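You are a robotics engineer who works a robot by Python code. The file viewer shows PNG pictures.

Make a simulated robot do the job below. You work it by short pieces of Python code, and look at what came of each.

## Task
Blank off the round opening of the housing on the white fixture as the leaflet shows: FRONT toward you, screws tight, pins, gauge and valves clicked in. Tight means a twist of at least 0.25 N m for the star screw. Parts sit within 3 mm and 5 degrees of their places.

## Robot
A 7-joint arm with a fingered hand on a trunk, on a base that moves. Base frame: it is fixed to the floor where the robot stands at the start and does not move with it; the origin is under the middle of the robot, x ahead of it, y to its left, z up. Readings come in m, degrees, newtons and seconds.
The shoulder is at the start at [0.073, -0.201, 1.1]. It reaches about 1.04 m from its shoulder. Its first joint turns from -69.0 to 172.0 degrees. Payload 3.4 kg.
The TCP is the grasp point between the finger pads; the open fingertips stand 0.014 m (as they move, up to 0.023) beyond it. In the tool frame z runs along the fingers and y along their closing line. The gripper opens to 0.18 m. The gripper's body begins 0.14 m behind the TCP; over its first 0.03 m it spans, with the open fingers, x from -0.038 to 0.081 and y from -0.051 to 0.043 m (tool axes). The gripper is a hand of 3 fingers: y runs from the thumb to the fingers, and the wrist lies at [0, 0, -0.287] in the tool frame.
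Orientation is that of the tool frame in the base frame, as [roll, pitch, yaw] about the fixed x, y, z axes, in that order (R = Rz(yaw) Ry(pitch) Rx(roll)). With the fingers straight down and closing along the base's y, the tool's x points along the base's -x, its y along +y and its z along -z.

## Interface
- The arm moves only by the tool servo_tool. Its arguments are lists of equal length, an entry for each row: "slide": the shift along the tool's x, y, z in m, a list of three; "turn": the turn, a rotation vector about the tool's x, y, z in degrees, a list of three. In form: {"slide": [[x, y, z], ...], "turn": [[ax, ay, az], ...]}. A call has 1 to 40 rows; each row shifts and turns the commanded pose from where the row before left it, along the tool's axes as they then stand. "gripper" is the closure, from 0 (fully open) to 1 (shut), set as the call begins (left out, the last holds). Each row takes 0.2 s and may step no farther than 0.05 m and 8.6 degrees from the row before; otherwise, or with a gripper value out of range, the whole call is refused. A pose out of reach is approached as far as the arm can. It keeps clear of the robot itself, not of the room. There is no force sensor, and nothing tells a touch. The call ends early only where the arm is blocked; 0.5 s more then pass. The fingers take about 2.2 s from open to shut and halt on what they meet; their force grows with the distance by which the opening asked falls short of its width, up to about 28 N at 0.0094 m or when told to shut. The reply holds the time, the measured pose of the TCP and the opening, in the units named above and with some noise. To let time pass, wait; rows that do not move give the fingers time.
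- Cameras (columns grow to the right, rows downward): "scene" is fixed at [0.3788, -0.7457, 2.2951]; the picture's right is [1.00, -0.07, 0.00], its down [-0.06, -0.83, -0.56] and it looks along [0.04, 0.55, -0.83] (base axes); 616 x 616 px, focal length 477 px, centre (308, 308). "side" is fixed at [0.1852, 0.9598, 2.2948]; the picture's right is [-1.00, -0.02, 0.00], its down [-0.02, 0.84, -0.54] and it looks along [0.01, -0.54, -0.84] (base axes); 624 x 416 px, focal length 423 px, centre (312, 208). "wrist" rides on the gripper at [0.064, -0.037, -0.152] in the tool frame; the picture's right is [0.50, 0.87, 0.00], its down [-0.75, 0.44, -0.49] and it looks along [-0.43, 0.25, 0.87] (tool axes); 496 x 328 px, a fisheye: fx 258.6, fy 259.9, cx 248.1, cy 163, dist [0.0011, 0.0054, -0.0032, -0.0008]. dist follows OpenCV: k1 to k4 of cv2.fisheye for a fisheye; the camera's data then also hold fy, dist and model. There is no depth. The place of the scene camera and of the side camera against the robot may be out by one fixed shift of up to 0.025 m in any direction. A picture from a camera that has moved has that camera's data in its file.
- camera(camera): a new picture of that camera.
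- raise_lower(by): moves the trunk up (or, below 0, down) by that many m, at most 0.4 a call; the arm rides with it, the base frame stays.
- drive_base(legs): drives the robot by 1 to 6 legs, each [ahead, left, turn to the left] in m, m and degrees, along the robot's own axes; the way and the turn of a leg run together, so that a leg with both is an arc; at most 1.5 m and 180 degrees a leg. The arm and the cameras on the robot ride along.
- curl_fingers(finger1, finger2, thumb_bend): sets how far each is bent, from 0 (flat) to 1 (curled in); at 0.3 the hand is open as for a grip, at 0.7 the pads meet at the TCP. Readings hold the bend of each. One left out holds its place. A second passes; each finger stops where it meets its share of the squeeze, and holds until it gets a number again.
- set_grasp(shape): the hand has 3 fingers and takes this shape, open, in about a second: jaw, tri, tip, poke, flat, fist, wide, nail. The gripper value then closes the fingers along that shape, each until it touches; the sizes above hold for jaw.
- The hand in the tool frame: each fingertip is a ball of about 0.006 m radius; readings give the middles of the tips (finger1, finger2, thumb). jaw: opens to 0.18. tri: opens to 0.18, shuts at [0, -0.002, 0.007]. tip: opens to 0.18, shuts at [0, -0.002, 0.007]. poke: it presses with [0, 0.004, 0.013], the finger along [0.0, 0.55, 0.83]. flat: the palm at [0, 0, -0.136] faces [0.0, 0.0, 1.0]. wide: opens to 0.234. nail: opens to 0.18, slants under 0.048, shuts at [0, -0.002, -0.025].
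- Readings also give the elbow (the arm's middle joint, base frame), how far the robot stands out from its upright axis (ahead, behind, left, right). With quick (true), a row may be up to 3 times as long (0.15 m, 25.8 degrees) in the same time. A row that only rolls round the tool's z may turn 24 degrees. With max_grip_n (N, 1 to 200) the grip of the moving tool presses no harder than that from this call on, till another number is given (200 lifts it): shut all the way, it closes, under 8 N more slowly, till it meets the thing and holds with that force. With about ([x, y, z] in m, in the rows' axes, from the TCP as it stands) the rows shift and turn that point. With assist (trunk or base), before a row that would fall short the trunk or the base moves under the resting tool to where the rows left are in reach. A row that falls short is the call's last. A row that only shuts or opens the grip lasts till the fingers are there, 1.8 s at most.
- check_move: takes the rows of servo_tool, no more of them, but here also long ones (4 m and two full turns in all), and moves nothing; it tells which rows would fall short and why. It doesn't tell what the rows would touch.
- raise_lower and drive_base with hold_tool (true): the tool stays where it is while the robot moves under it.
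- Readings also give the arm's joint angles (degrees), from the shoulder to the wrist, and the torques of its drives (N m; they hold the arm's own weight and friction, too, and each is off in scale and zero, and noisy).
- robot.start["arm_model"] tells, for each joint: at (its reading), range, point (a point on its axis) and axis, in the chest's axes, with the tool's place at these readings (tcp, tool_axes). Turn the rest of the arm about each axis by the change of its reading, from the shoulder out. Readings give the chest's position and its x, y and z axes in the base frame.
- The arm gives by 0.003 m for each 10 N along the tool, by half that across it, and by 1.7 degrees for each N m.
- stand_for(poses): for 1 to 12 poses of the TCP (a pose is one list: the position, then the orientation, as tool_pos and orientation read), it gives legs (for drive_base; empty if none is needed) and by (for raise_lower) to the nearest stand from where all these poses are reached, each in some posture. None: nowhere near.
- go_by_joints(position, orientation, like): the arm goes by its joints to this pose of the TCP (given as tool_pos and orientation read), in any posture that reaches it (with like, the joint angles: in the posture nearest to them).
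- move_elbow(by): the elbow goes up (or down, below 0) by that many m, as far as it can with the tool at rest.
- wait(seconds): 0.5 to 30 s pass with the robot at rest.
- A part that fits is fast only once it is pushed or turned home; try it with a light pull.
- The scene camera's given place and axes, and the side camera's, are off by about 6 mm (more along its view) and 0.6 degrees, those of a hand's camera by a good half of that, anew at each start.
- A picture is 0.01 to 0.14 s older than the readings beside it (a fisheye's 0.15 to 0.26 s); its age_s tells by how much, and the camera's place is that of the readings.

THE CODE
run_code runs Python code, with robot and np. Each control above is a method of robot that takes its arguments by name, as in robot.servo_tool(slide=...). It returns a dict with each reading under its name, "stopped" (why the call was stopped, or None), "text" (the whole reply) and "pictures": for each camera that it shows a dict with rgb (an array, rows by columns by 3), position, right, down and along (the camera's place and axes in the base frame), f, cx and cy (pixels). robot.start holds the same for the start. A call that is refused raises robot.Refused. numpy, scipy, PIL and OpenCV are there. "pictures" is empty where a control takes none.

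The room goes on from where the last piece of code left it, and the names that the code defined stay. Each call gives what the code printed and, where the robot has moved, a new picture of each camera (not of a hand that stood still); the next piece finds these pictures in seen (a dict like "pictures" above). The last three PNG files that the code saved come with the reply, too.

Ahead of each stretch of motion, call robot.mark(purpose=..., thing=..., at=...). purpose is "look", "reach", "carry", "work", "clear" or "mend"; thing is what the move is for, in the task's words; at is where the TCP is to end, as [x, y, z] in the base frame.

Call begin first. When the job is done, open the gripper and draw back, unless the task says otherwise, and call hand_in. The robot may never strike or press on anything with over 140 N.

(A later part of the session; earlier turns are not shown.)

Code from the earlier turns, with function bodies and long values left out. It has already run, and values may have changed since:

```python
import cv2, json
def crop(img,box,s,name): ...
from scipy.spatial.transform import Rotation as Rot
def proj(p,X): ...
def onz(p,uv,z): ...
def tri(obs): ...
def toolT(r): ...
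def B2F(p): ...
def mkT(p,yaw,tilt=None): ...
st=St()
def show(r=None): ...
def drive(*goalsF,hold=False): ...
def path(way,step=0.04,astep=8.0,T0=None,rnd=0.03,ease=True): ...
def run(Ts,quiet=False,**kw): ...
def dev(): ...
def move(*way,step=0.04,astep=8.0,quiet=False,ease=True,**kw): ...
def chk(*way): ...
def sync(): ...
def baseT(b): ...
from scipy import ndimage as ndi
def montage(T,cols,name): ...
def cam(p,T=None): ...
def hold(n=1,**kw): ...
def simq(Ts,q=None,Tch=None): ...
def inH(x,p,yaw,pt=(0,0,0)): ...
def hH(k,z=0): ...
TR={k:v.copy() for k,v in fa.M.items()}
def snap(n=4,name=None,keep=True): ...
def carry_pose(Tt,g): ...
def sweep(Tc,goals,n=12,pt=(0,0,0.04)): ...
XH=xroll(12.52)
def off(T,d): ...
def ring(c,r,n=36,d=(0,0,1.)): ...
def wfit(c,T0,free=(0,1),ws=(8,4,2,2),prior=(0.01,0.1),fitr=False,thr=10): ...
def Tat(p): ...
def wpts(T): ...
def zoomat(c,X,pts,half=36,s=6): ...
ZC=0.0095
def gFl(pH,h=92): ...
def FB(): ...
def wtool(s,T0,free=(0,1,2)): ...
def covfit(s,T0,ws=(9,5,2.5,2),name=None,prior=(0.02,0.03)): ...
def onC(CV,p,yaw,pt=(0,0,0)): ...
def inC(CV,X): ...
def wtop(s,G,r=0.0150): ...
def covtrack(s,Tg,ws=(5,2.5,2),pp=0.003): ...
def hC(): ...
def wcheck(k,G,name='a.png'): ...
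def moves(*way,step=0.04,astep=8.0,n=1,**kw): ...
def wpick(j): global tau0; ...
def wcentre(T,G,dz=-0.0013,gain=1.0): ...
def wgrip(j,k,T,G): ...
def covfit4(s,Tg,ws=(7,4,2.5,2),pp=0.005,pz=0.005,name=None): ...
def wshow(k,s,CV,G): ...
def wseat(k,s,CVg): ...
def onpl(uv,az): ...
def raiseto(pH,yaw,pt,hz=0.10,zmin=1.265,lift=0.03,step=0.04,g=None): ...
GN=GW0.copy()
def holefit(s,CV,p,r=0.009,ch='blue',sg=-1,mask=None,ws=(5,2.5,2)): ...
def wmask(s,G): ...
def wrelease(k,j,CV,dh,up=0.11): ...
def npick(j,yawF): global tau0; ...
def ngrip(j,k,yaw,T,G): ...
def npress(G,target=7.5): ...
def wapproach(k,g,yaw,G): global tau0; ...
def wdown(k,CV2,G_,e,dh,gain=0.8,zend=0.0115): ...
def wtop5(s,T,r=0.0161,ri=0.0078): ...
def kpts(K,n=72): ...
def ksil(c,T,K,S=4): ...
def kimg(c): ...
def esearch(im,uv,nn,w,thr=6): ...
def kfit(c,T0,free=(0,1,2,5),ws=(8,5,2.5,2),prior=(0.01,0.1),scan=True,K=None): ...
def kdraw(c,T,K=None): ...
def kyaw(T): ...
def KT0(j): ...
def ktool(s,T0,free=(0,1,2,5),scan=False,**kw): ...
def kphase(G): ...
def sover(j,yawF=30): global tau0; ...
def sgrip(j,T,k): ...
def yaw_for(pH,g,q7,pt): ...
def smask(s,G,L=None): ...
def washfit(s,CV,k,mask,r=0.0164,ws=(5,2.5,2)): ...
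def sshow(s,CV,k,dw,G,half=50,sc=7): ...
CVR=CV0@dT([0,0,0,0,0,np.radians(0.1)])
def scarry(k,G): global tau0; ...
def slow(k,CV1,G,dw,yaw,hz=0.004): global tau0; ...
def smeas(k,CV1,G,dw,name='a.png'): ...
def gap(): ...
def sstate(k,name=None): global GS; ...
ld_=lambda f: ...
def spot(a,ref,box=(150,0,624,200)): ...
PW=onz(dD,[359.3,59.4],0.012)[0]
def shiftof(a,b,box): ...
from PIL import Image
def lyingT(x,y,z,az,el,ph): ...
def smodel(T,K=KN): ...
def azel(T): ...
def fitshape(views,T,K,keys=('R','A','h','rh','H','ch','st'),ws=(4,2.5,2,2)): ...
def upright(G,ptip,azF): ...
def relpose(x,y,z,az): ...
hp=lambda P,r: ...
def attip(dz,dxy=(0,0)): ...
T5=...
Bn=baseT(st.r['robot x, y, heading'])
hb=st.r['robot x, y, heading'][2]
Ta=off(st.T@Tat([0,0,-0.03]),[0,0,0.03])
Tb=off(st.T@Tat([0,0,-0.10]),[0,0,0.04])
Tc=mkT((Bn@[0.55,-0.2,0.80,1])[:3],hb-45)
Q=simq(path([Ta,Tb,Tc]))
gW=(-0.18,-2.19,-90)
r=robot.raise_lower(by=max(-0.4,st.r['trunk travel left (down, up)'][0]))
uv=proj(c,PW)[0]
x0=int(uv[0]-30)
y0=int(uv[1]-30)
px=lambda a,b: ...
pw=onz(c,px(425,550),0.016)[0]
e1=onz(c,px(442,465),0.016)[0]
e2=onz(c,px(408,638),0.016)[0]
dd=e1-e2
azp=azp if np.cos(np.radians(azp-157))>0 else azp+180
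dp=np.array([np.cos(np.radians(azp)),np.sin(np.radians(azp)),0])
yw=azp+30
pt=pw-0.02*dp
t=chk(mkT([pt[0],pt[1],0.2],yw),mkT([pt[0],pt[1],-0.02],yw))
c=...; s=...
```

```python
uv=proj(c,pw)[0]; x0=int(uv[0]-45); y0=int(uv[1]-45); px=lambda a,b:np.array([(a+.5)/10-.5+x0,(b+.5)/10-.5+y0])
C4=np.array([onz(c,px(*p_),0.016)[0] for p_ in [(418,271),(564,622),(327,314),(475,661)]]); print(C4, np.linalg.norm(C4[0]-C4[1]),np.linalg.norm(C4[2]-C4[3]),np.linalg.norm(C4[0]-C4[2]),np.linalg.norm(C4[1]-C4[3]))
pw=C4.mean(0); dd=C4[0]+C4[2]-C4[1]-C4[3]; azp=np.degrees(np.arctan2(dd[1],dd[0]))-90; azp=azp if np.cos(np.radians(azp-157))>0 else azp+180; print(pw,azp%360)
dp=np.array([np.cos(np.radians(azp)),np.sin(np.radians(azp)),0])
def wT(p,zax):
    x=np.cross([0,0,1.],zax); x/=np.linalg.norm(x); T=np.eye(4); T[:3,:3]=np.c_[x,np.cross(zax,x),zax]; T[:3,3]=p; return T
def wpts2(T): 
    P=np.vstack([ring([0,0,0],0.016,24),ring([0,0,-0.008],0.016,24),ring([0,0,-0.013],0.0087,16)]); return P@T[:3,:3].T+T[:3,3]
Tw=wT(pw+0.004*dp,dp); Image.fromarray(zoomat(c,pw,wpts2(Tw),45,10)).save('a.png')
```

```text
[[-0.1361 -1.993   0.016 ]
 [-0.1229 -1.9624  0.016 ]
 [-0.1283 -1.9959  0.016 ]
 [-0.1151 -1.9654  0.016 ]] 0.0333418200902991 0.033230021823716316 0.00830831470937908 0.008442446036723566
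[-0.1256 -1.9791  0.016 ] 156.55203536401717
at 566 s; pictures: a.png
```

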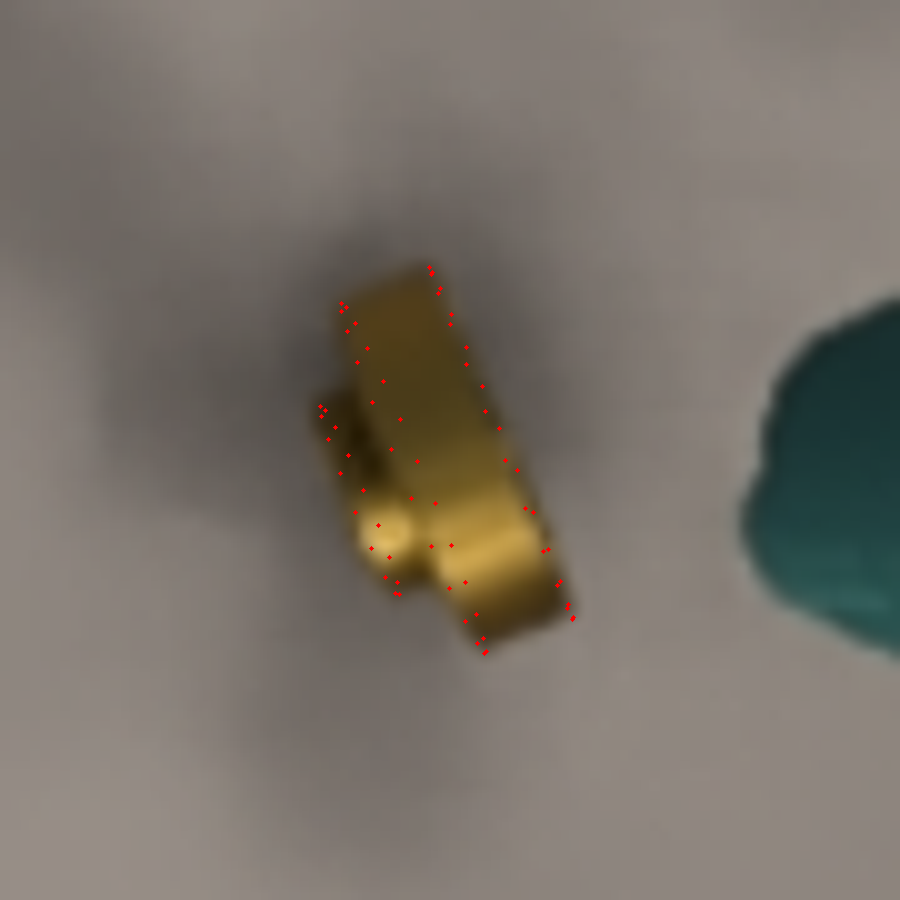

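```python
yw=azp+29.1; r1=0.0428
def Tp(gapc,z): p=pw+(gapc-r1)*dp; return mkT([p[0],p[1],z],yw)
run(path([Tp(0.018,0.05),Tp(0.017,0.035)],step=0.015,ease=False)+[Tp(g_,0.035) for g_ in (0.013,0.010,0.0075,0.005,0.0025,0.0005,0.0005)],quiet=True); print(dev(),FB().round(1))
s=snap(3,'washer pushed'); c=cam(s); Image.fromarray(zoomat(c,pw-0.02*dp,None,60,8)).save('a.png')
```

```text
[ 0.11  0.58 -1.1  -0.09 -0.11  0.05] [-0.6  0.5  2.8]
at 569 s; pictures: scene, wrist, side, a.png
```

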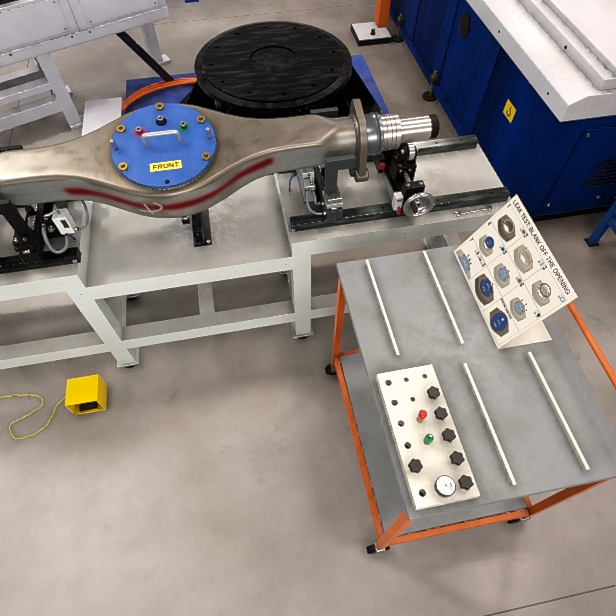

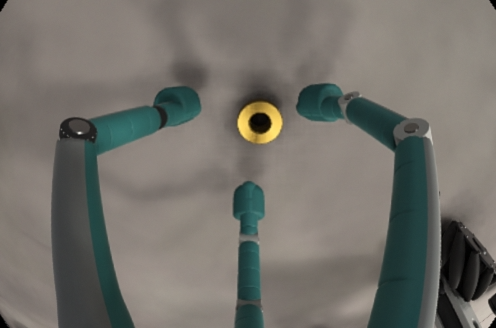

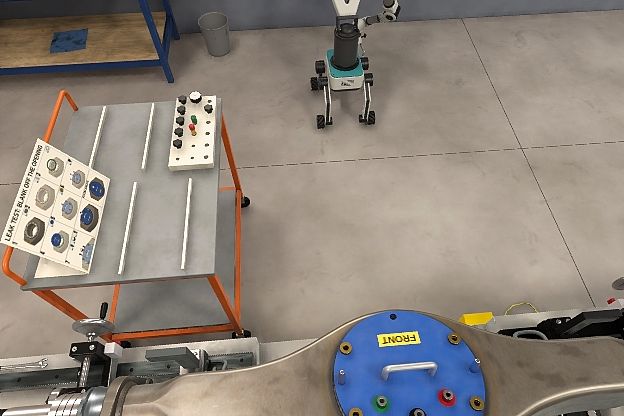

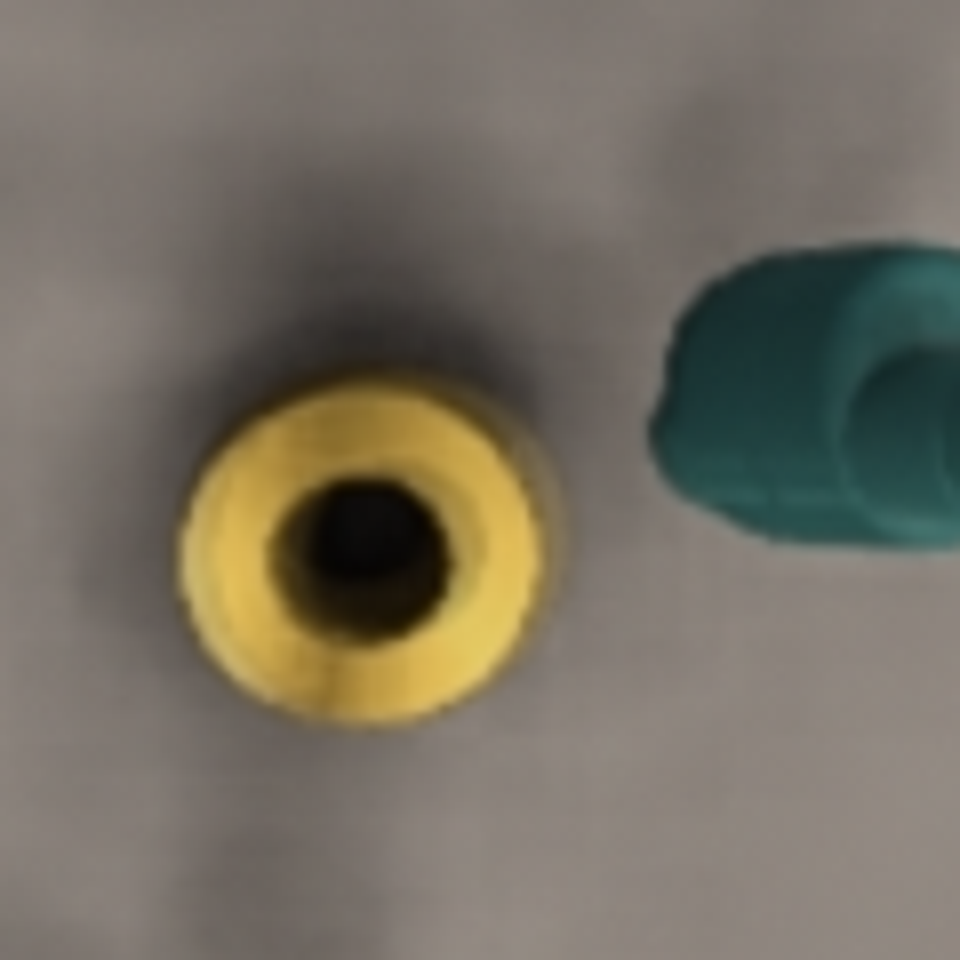

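```python
s=snap(4,'washer flat'); c=cam(s); Xw=onz(c,[259,122],0.013)[0]
T,G=wtool(s,Tat(Xw)); print(T[:3,3],np.round(G[:3,3]*1000,1),wfit.info); T5_=wtop5(s,T); print(T5_[:3,3],T5_[:3,2])
Image.fromarray(zoomat(c,Xw,wpts2(T),45,10)).save('a.png')
```

```text
[-0.0963 -1.9931  0.0226] [ 9.2  3.8 12.3] {'n': 60, 'med': 0.23, 'r': 15.5, 'h': 7.5}
n 90 40 med 0.19
[-0.0967 -1.9937  0.0219] [-0.0304 -0.0307  0.9991]
at 569 s; pictures: a.png
```

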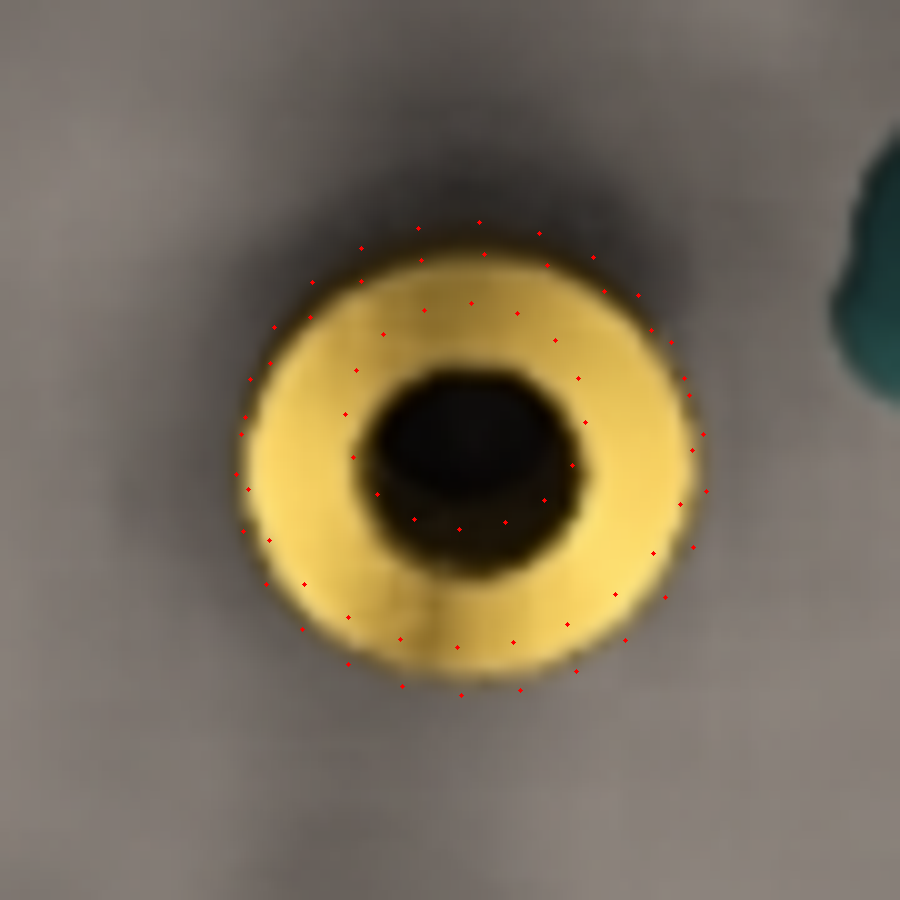

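```python
Tw=T5_.copy(); Tw[:3,:3]=np.eye(3); Tw[2,3]-=0.001
T0=st.T.copy(); Tg=T0.copy(); Tg[:3,3]=Tw[:3,3]-T0[:3,:3]@[0.0001,0.0006,-0.014]
Tm_=Tg.copy(); Tm_[2,3]=0.036
run([Tm_,Tm_,off(Tg,[0,0,0.016]),off(Tg,[0,0,0.006]),Tg,Tg],gripper=0.77,quiet=True); print(dev(),st.r['fingertips'],FB().round(1)); tau0=np.array(st.r['joint torques'])
s=snap(4,'washer over'); c=cam(s); Tw2=wtop5(s,Tw); G=np.linalg.inv(s['T'])@Tw2; print(Tw2[:3,3],Tw2[:3,2],np.round(G[:3,3]*1000,1))
T,G_=wtool(s,Tw); print(T[:3,3],np.round(G_[:3,3]*1000,1),wfit.info)
Image.fromarray(zoomat(c,Tw2[:3,3],wpts2(Tw2),60,8)).save('a.png')
```

```text
[ 0.07  0.18  1.11  0.02 -0.2   0.05] [[0.024, 0.0136, -0.0241], [-0.0235, 0.014, -0.0233], [-0.0005, -0.0276, -0.0257]] [-1.2  0.7  5.5]
n 90 40 med 0.17
[-0.0958 -1.9941  0.0187] [-0.0366  0.0056  0.9993] [ -0.8   0.1 -11.9]
[-0.0958 -1.9943  0.0206] [ -0.8  -0.1 -13.7] {'n': 60, 'med': 0.34, 'r': 15.5, 'h': 7.5}
at 570 s; pictures: scene, wrist, side, a.png
```

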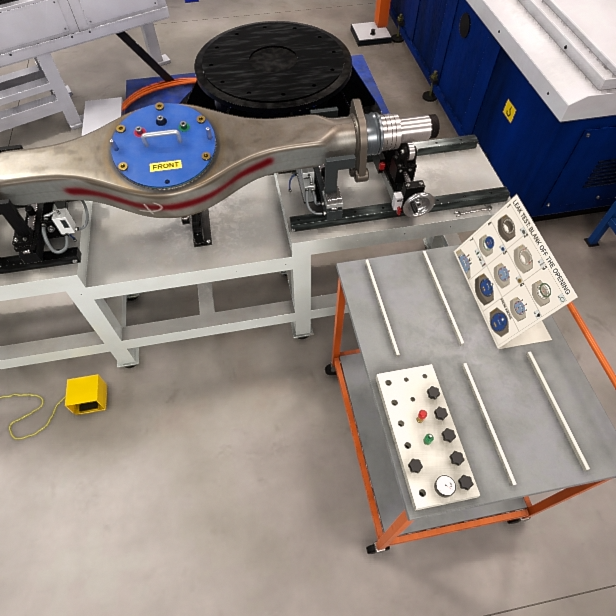

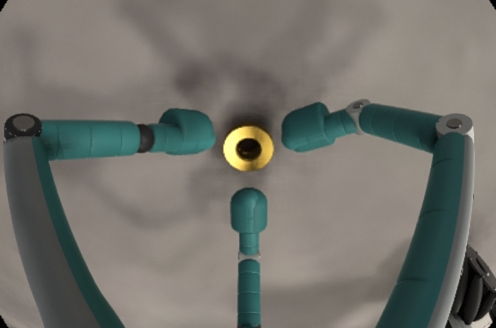

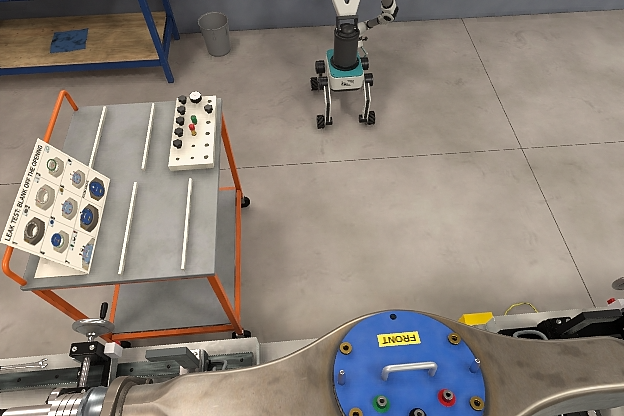

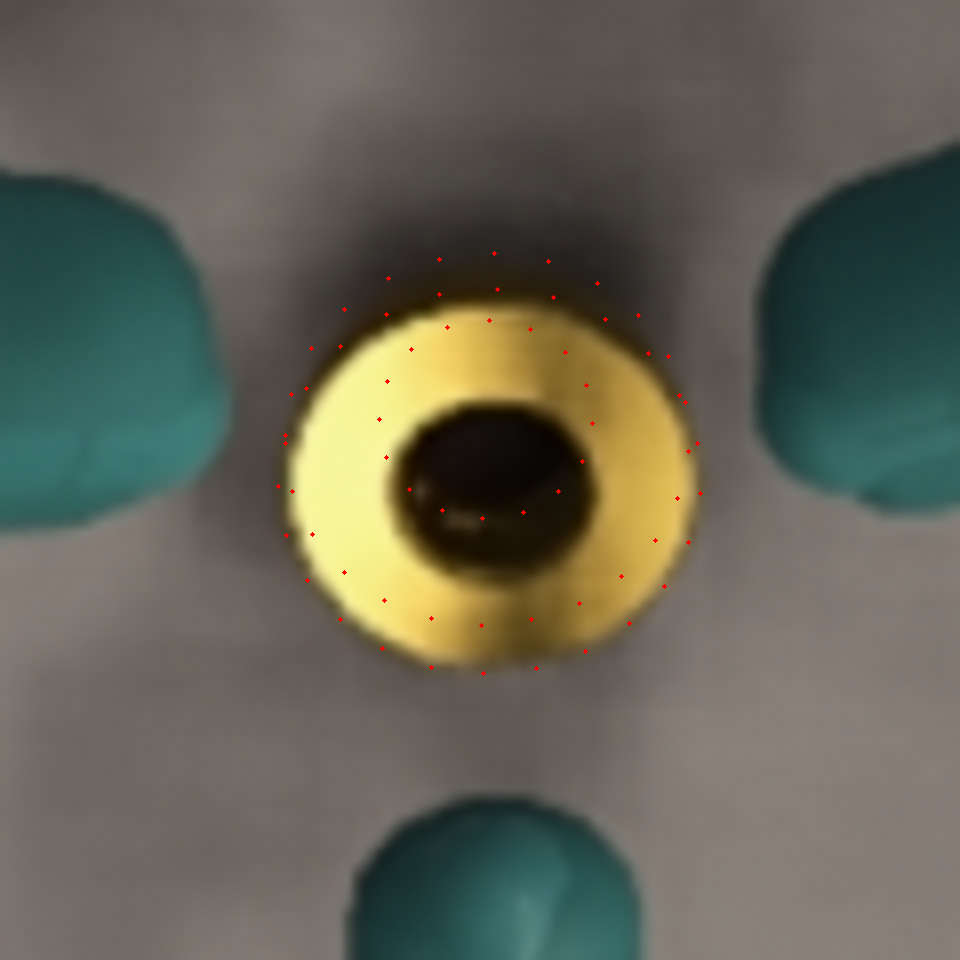

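```python
sW=s; T0=st.T.copy(); dxy=T0[:3,:3]@np.r_[(G[:2,3]-[0.0001,0.0006])*0.7,0]
run([off(T0,dxy+[0,0,-dz]) for dz in (0.006,0.012,0.0165,0.0165)],quiet=True); print(dev(),FB().round(1),st.r['fingertips'])
s=snap(4,'washer at'); c=cam(s); Tw3=wtop5(s,Tw2); G=np.linalg.inv(s['T'])@Tw3; print(Tw3[:3,3],Tw3[:3,2],np.round(G[:3,3]*1000,1))
print('tri',tri([(cam(sW),proj(cam(sW),Tw2[:3,3])[0]),(c,proj(c,Tw3[:3,3])[0])]))
Image.fromarray(zoomat(c,Tw3[:3,3],wpts2(Tw3),60,8)).save('a.png')
```

```text
[-0.4  -0.36  0.61 -0.1  -0.01  0.05] [-0.2 -0.2  0.7] [[0.024, 0.0136, -0.0241], [-0.0235, 0.014, -0.0233], [-0.0005, -0.0276, -0.0257]]
n 89 40 med 0.2
[-0.0952 -1.993   0.017 ] [-0.0734  0.0027  0.9973] [ -0.8   1.4 -26.6]
tri (array([-0.0975, -1.995 ,  0.0226]), [array([ 0.4, -0.1]), array([-0.4,  0.1])])
at 571 s; pictures: scene, wrist, side, a.png
```

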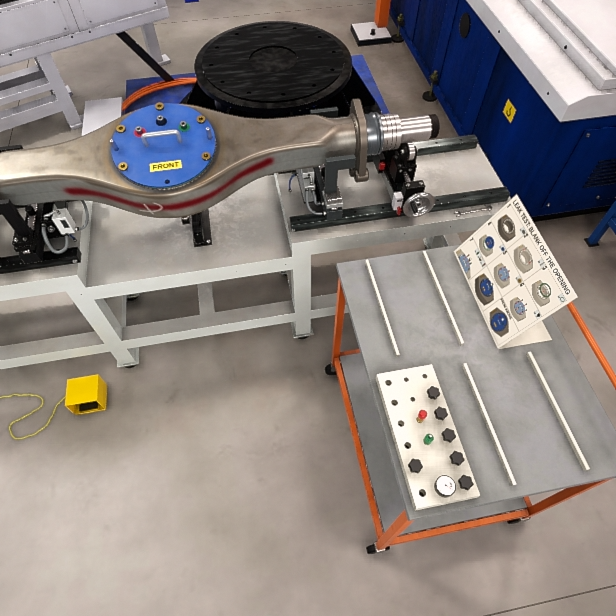

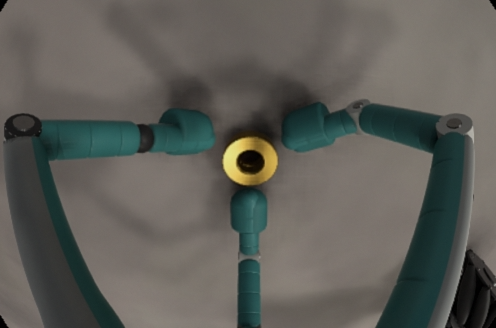

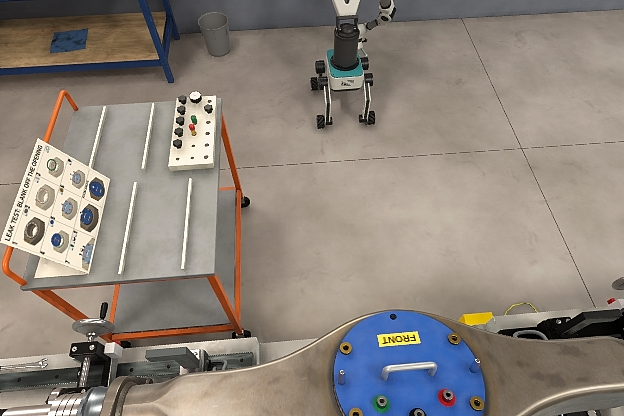

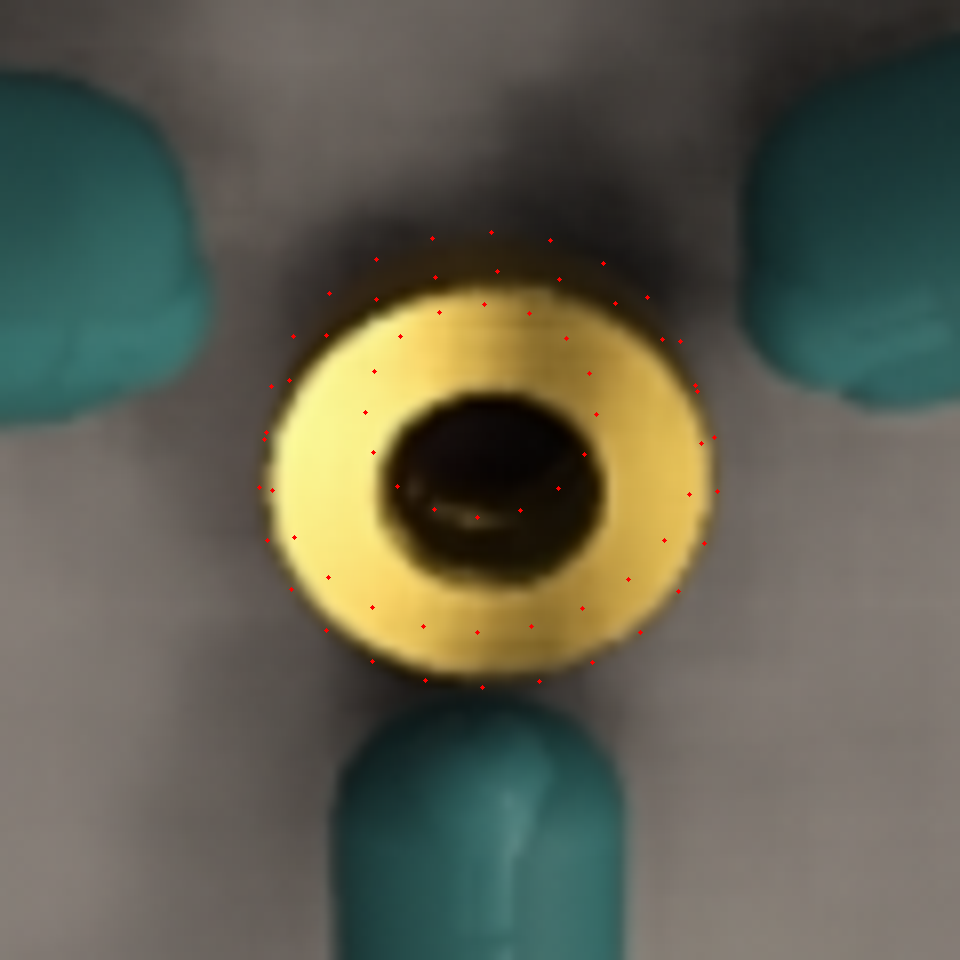

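```python
L=[v for v in st.views if v['name'] and v['name'].startswith('at w')]; print([v['name'] for v in L])
def blob(v):
    I=v['rgb'].astype(np.float32); g=I[...,0]; c_=cam(v); u0=np.array([249.,162.]); out=[]
    # inner hole by brightness half level along rays
    yy,xx=np.mgrid[140:190,228:272]; m=(g[140:190,228:272]<70)&(np.hypot(xx-249,yy-163)<15); u0=np.array([xx[m].mean(),yy[m].mean()])
    for lo,hi,sg in ((6,21,1),(21,36,-1)):
        E=[]
        for a in np.radians(np.arange(0,360,6)):
            t=np.arange(lo,hi,.1); d=np.array([np.cos(a),np.sin(a)*0.88]); P=u0+t[:,None]*d; V=ndi.map_coordinates(g,[P[:,1],P[:,0]],order=1); G_=sg*ndi.gaussian_filter1d(V,6,order=1,mode='nearest'); E.append(P[G_.argmax()])
        e=cv2.fitEllipse(np.array(E,np.float32)); out.append(np.round(np.r_[e[0],e[1]],2))
    return out
for v in L[-4:]+[s]: print(v['name'],blob(v))
montage([np.array(crop(v['rgb'],(190,100,310,220),5,'c.png')) for v in L[-2:]+[s]],3,'a.png')
```

```text
['at w1', 'at w1', 'at w2', 'at w', 'at w4', 'at w5', 'at w6', 'at w6']
at w4 [array([249.25, 162.07,  24.14,  26.03]), array([248.68, 160.34,  51.18,  57.76])]
at w5 [array([248.67, 162.93,  23.98,  28.42]), array([248.31, 162.4 ,  51.2 ,  54.82])]
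at w6 [array([248.06, 162.41,  25.3 ,  26.22]), array([247.2 , 159.95,  53.16,  57.81])]
at w6 [array([248.68, 162.44,  25.56,  26.55]), array([248.98, 159.92,  53.42,  57.52])]
washer at [array([249.92, 161.82,  24.68,  28.32]), array([249.77, 160.78,  48.3 ,  54.64])]
at 571 s; pictures: c.png, a.png
```

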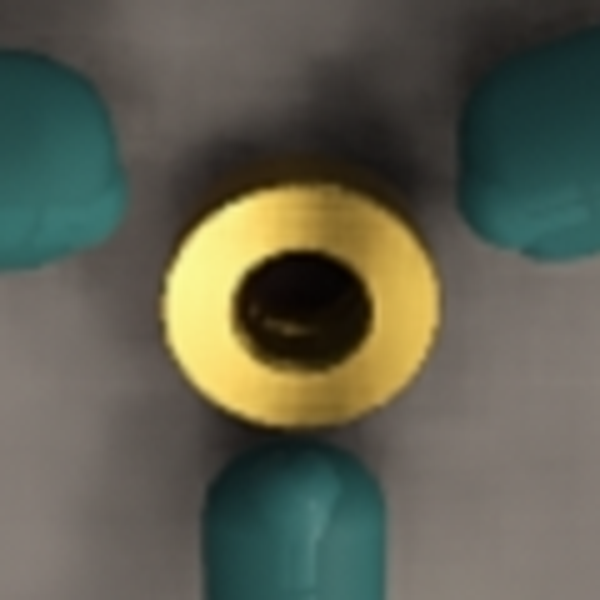

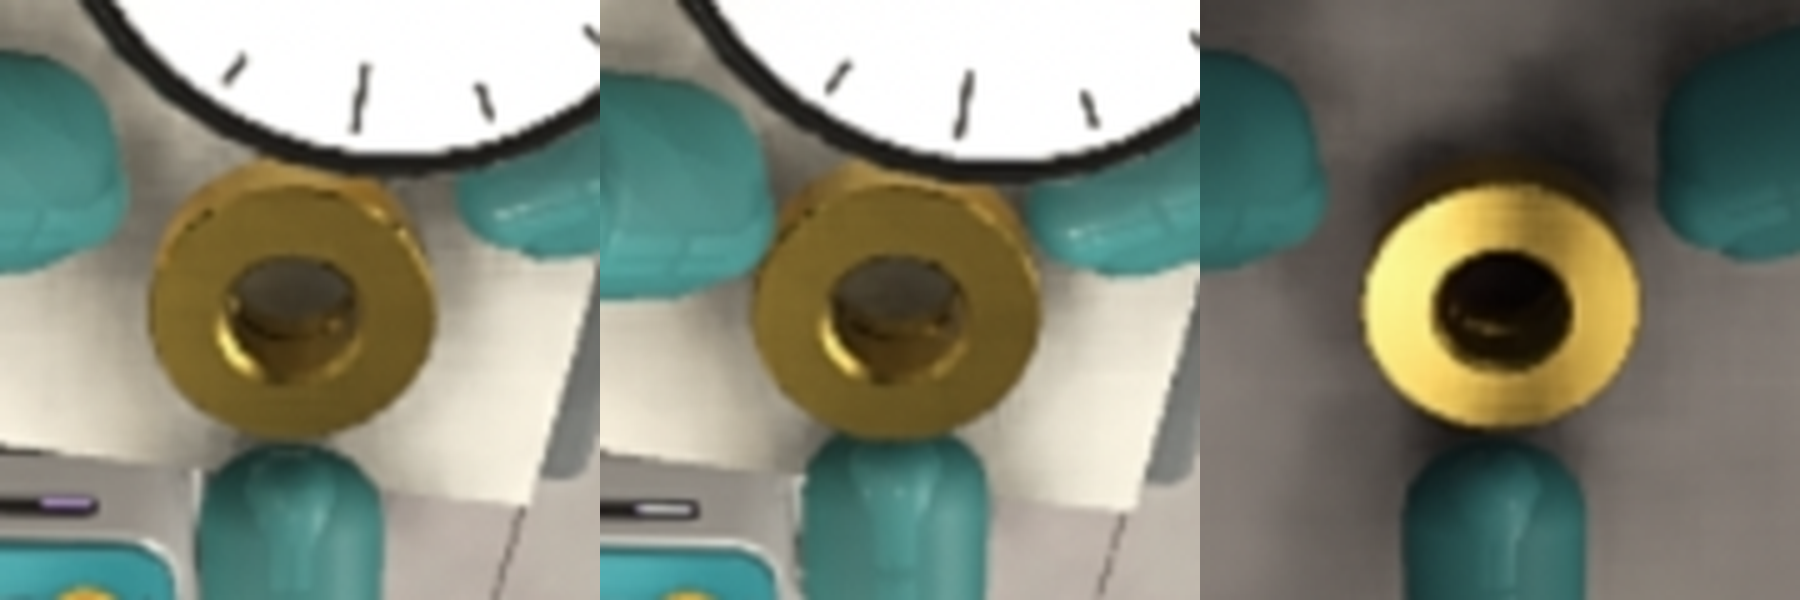

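```python
T0=st.T.copy(); dxy=T0[:3,:3]@np.r_[(G[:2,3]-[0.0001,0.0006])*0.9,0]
run([off(T0,dxy+[0,0,-dz]) for dz in (0.003,0.0047,0.0047)],quiet=True); print(dev(),FB().round(1),st.r['fingertips'])
s=snap(4,'washer at2'); c=cam(s); Tw3=wtop5(s,Tw3); G=np.linalg.inv(s['T'])@Tw3; print(Tw3[:3,3],Tw3[:3,2],np.round(G[:3,3]*1000,1),blob(s))
montage([np.array(crop(v['rgb'],(190,100,310,220),5,'c.png')) for v in L[-2:]+[s]],3,'a.png')
```

```text
[-0.17 -0.34  0.31 -0.09 -0.11  0.05] [-0.4 -0.1  1.1] [[0.024, 0.0136, -0.0241], [-0.0235, 0.014, -0.0233], [-0.0005, -0.0276, -0.0257]]
n 83 40 med 0.19
[-0.0954 -1.9927  0.017 ] [-0.0705 -0.0018  0.9975] [  0.1   1.  -31.3] [array([250.29, 164.3 ,  24.99,  29.37]), array([250.1 , 163.35,  49.85,  56.52])]
at 572 s; pictures: scene, wrist, side, c.png, a.png
```

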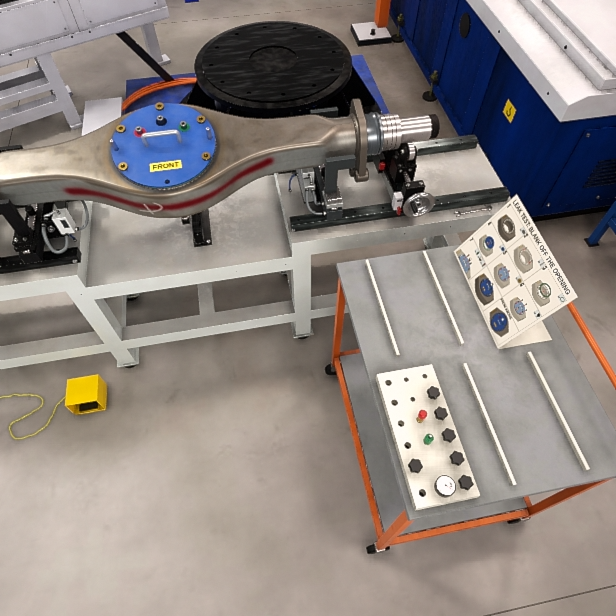

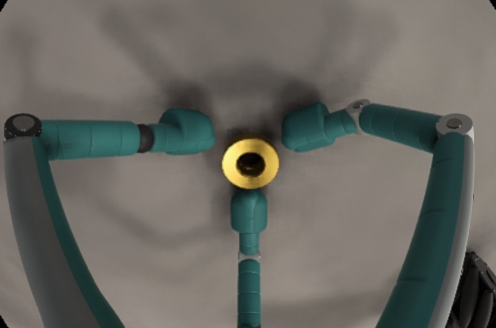

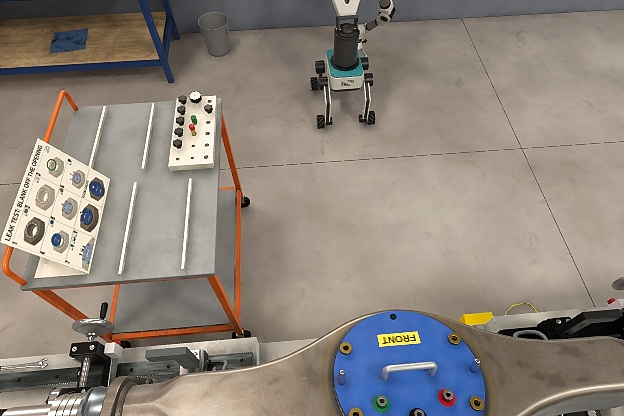

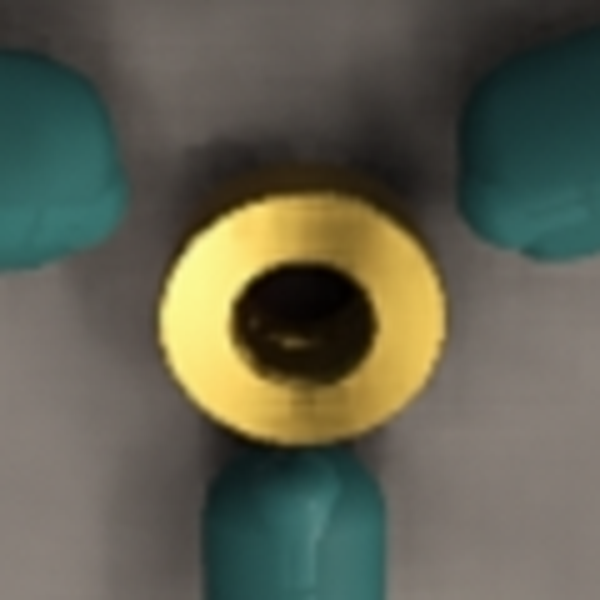

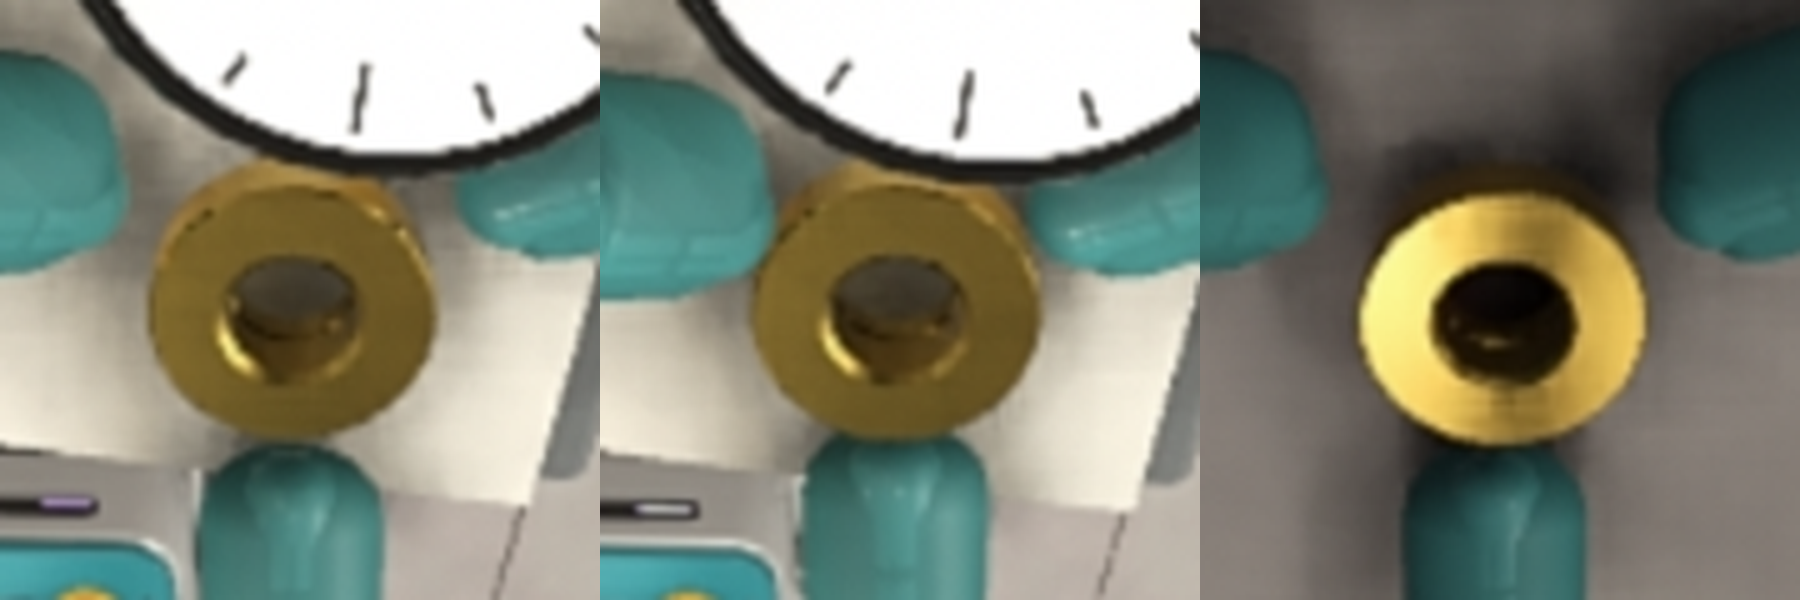

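```python
hold(2,gripper=1.0,max_grip_n=5,quiet=True); print('shut',st.r['grip_width'],st.r['fingertips'],FB().round(1))
s=snap(3,'grip w floor'); tp=np.array(st.r['fingertips']); rho=np.hypot(tp[:,0],tp[:,1]); print(rho); ims=[L[-1],s]
if rho.max()<0.0235 and rho.min()>0.017:
    robot.mark(purpose='mend',thing='washer back to the front hole of the cover',at=inH(XH,hH(9,ZC+0.008),70,GN[:3,3])[:3,3].round(3).tolist())
    run([off(st.T,[0,0,z]) for z in (0.006,0.014,0.022,0.030,0.042,0.058,0.07)],quiet=True); print('lifted',st.r['grip_width'],st.r['fingertips'])
    s=snap(3,'w lifted floor'); ims.append(s); Tw4=wtop5(s,s['T']@GN); G=np.linalg.inv(s['T'])@Tw4; print(np.round(G[:3,3]*1000,1),G[:3,2],blob(s))
montage([np.array(crop(v['rgb'],(190,100,310,220),5,'a.png')) for v in ims],3,'a.png')
```

```text
shut 0.0284 [[0.0168, 0.0098, -0.0252], [-0.0184, 0.0101, -0.0247], [0.0002, -0.0199, -0.0248]] [-0.4 -0.6  0.4]
[0.0194 0.021  0.0199]
lifted 0.0285 [[0.0168, 0.0098, -0.0252], [-0.0184, 0.0101, -0.0247], [0.0, -0.0197, -0.0261]]
n 49 40 med 0.22
[  0.6   0.8 -32.3] [ 0.0537  0.0369 -0.9979] [array([249.92, 164.87,  25.6 ,  30.22]), array([250.04, 163.62,  50.27,  56.93])]
at 575 s; pictures: scene, wrist, side, a.png
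```

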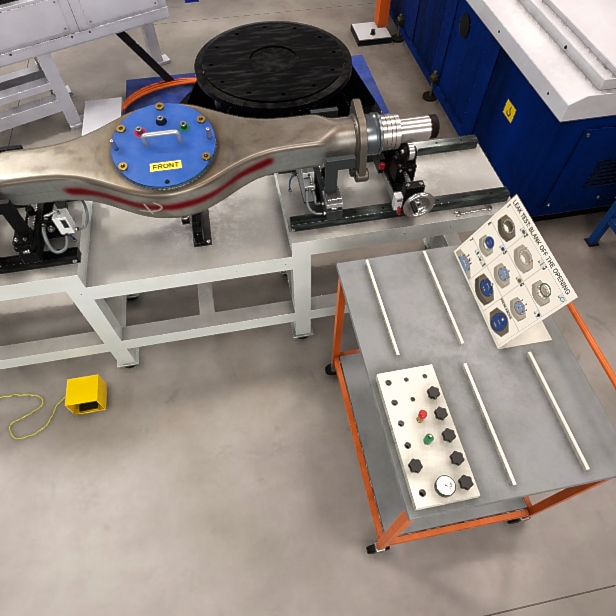

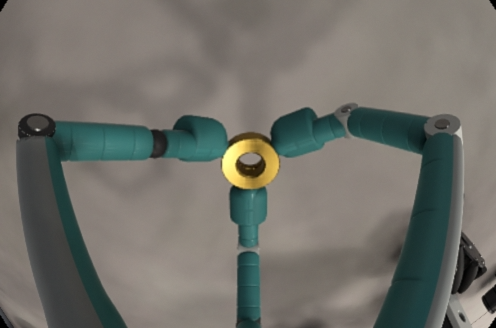

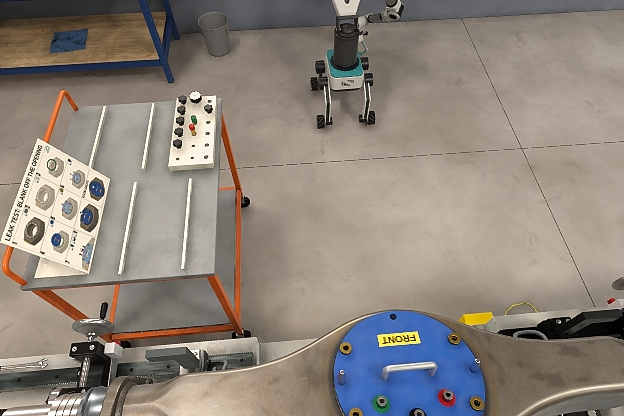

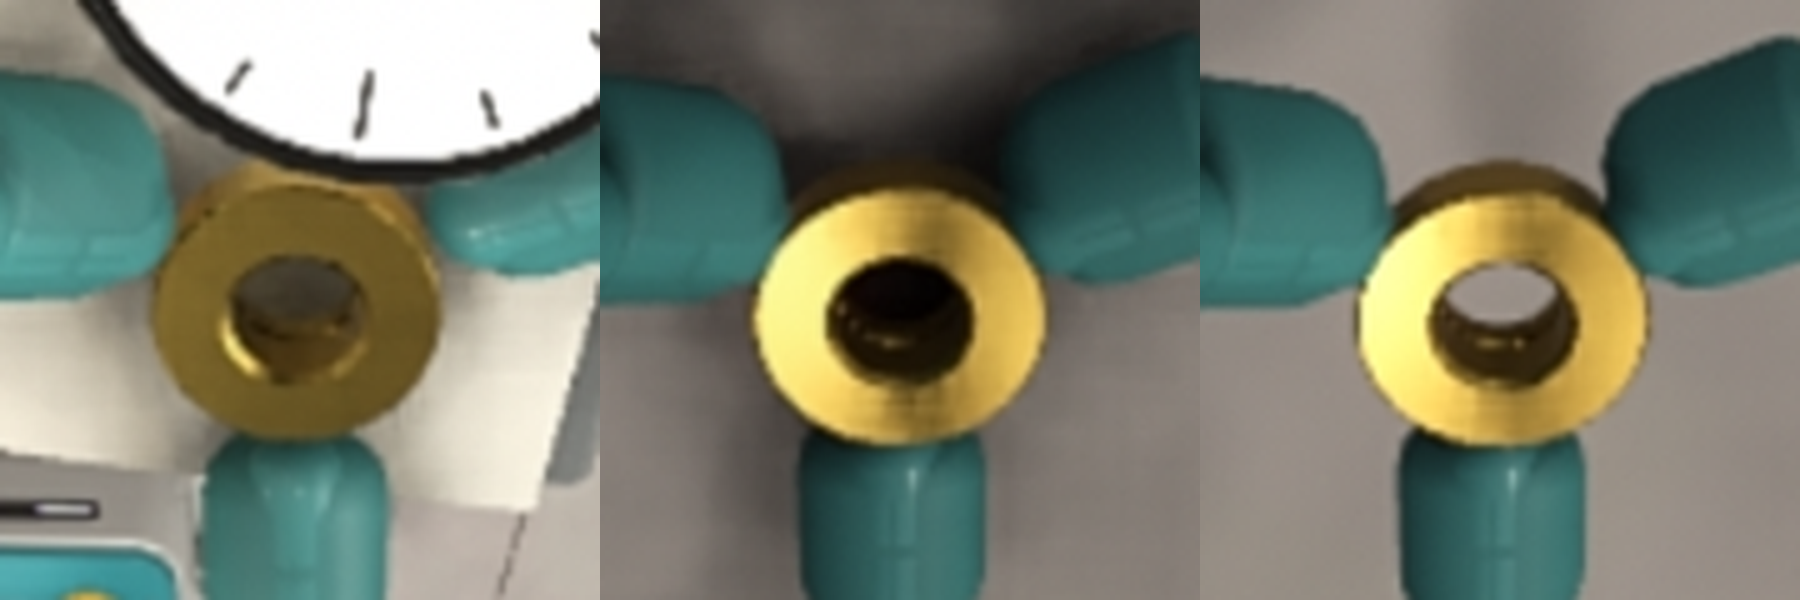

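```python
GW=GN.copy(); GW[:3,3]=[0.0003,0.0009,-0.0315]; k=9; yaw=70; g9=gFl(hH(9,ZC)); print(g9)
Tt=inH(XH,hH(9,ZC+0.14),yaw,GW[:3,3]); print((Tt@GW)[:3,3])
Tc=off(carry_pose(Tt,g9),[0,0,-0.497]); print((np.linalg.inv(baseT(st.r['robot x, y, heading']))@Tc)[:3,3])
Ts=path([off(st.T,[0,0,0.08]),Tc]); print(simq(Ts)[::3].round(2))
legs=[(-0.16,-1.95,-178),(-0.14,-1.6,-268),g9[:2]+(g9[2]-360,)]
print(np.round(sweep(Tc,legs,5,pt=(0,0,0)),2))
```

```text
(np.float64(-0.11602761123779982), np.float64(-0.8800726243543208), 92)
[-0.0365  0.5273  1.2739]
[ 0.6719 -0.1426  0.7462]
[[  50.21   35.17  -57.3    73.01 -141.24   58.08   37.8     0.     -0.55   -2.5     0.57]
 [  53.62   43.65  -56.82   93.74 -139.13   71.52   40.5     0.     -0.6    -2.51    0.61]
 [  61.88   47.47  -56.58  106.66 -134.7    83.42   33.76    0.     -0.62   -2.54    0.64]
 [  72.13   48.45  -54.86  114.54 -127.79   94.43   25.04    0.     -0.62   -2.58    0.68]
 [  83.86   46.83  -52.12  117.2  -119.43  104.36   14.95    0.     -0.61   -2.63    0.72]
 [  96.39   43.22  -49.24  114.53 -111.4   112.77    3.35    0.     -0.59   -2.67    0.76]
 [ 113.3    40.9   -53.2   106.64 -102.1   115.     -9.22    0.     -0.58   -2.7     0.85]]
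[[-0.52 -2.76  0.75 -1.82  0.13 -0.51]
 [-0.71 -2.58  0.75 -1.74  0.15 -0.57]
 [-0.83 -2.35  0.75 -1.68  0.16 -0.58]
 [-0.87 -2.09  0.75 -1.66  0.15 -0.53]
 [-0.84 -1.83  0.75 -1.69  0.12 -0.43]
 [-0.81 -1.56  0.75 -1.57  0.13 -0.53]
 [-0.7  -1.32  0.75 -1.45  0.14 -0.58]
 [-0.52 -1.12  0.75 -1.37  0.15 -0.58]
 [-0.28 -0.98  0.75 -1.32  0.14 -0.52]
 [-0.02 -0.92  0.75 -1.33  0.12 -0.4 ]
 [-0.02 -0.78  0.75 -1.18  0.13 -0.4 ]
 [-0.01 -0.64  0.75 -1.04  0.13 -0.39]
 [-0.01 -0.49  0.75 -0.89  0.14 -0.39]
 [-0.   -0.35  0.75 -0.75  0.14 -0.38]
 [ 0.   -0.2   0.75 -0.61  0.15 -0.38]]
at 575 s; pictures: none, as the robot has not moved
```

```python
Tc=carry_pose(Tt,g9); Th=st.T.copy(); Th[:3,3]=0.6*st.T[:3,3]+0.4*Tc[:3,3]; Th[2,3]=0.42
Th[:3,:3]=Rot.from_rotvec(0.4*Rot.from_matrix(Tc[:3,:3]@st.T[:3,:3].T).as_rotvec()).as_matrix()@st.T[:3,:3]
move(off(st.T,[0,0,0.06]),Th,step=0.04,quiet=True); print(st.r['grip_width'],st.r['joint angles'])
for by in (0.4,0.097):
    r=robot.raise_lower(by=by); st.r=r; print(r['stopped'],r['trunk travel left (down, up)'],r['grip_width'],r['tool_pos'],r['joint angles'])
    if r['stopped'] or r['grip_width']<0.02: break
st.T=toolT(r); print(sync(),st.r['fingertips'])
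```

```text
0.0284 [72.9, 48.4, -53.5, 115.8, -126.1, 97.1, 28.2]
None [-0.4, 0.142] 0.0284 [-0.0631, -2.0576, 0.819] [57.5, 38.6, -65.1, 84.3, -120.3, 87.6, 14.6]
None [-0.497, 0.045] 0.0284 [-0.0628, -2.0583, 0.9158] [58.9, 38.8, -68.4, 83.5, -118.7, 85.7, 15.2]
[-0.02 -0.86 -1.06 -0.08 -0.15 -0.14] [[0.0168, 0.0098, -0.0252], [-0.0178, 0.0096, -0.0246], [0.0, -0.0197, -0.0261]]
at 585 s; pictures: scene, wrist, side
```

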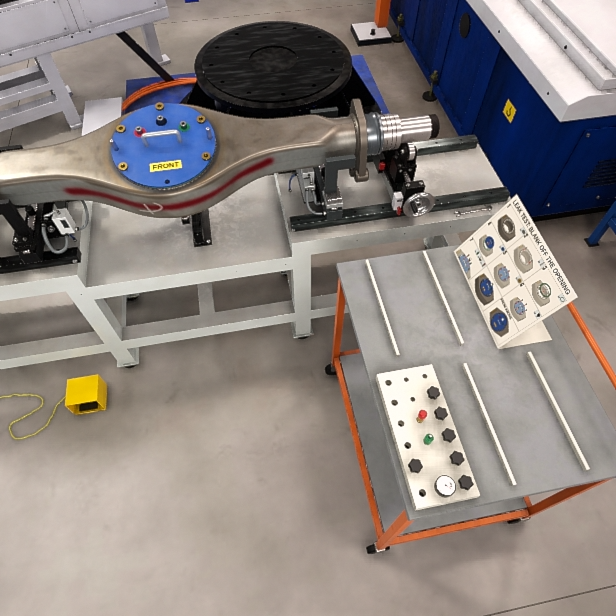

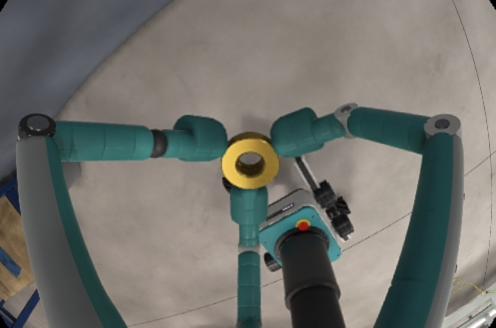

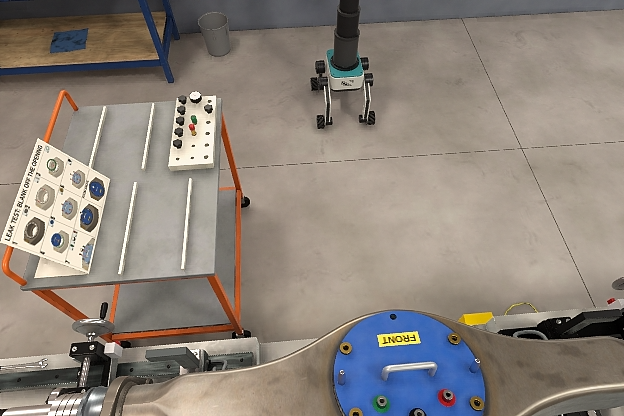

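```python
move(carry_pose(Tt,g9),step=0.04,quiet=True); print(st.r['grip_width'],st.r['joint angles'])
drive((-0.16,-1.95,-178),(-0.14,-1.6,-268),(g9[0],g9[1],-268)); print(sync(),st.r['grip_width'],st.r['fingertips'])
DONE=[0,6,11,7,5,3,1]
moves(onC(CVR,hH(9,0.075),yaw,GW[:3,3]),step=0.025); covfit4.skip=DONE; tau0=np.array(st.r['joint torques'])
s=snap(3,'w high'); CV1=covfit4(s,CVR); T_,G_=wtop(s,GW); print('top fit',np.round(G_[:3,3]*1000,1),wtop.info,st.r['grip_width'],st.r['fingertips'])
ph=holefit(s,CV1,hH(9),mask=wmask(s,G_)); dh=np.zeros(3) if ph is None else ph-hH(9); print('hole vs model',np.round(dh*1000,1),holefit.info); Image.fromarray(wshow(9,s,CV1,G_)).save('a.png')
```

```text
0.0284 [89.5, 29.9, -64.6, 71.0, -107.7, 103.8, -31.8]
base F [-0.0488 -0.8646] 86.93 None
[-0.08  0.79 -0.33 -0.04  0.01 -0.11] 0.0275 [[0.0168, 0.0098, -0.0252], [-0.0178, 0.0096, -0.0246], [0.0, -0.0197, -0.0261]]
  cover [0.2 5.2 1.1] turn 0.3 n [56, 40] med 0.24
top fit [  0.4   0.9 -31.5] {'n': 33, 'r': 15.44, 'med': 0.14} 0.0275 [[0.0168, 0.0098, -0.0252], [-0.0178, 0.0096, -0.0246], [0.0, -0.0197, -0.0261]]
hole vs model [0.  0.2 0. ] {'n': 48, 'r': np.float64(8.98), 'med': 0.16}
at 603 s; pictures: scene, wrist, side, a.png
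```

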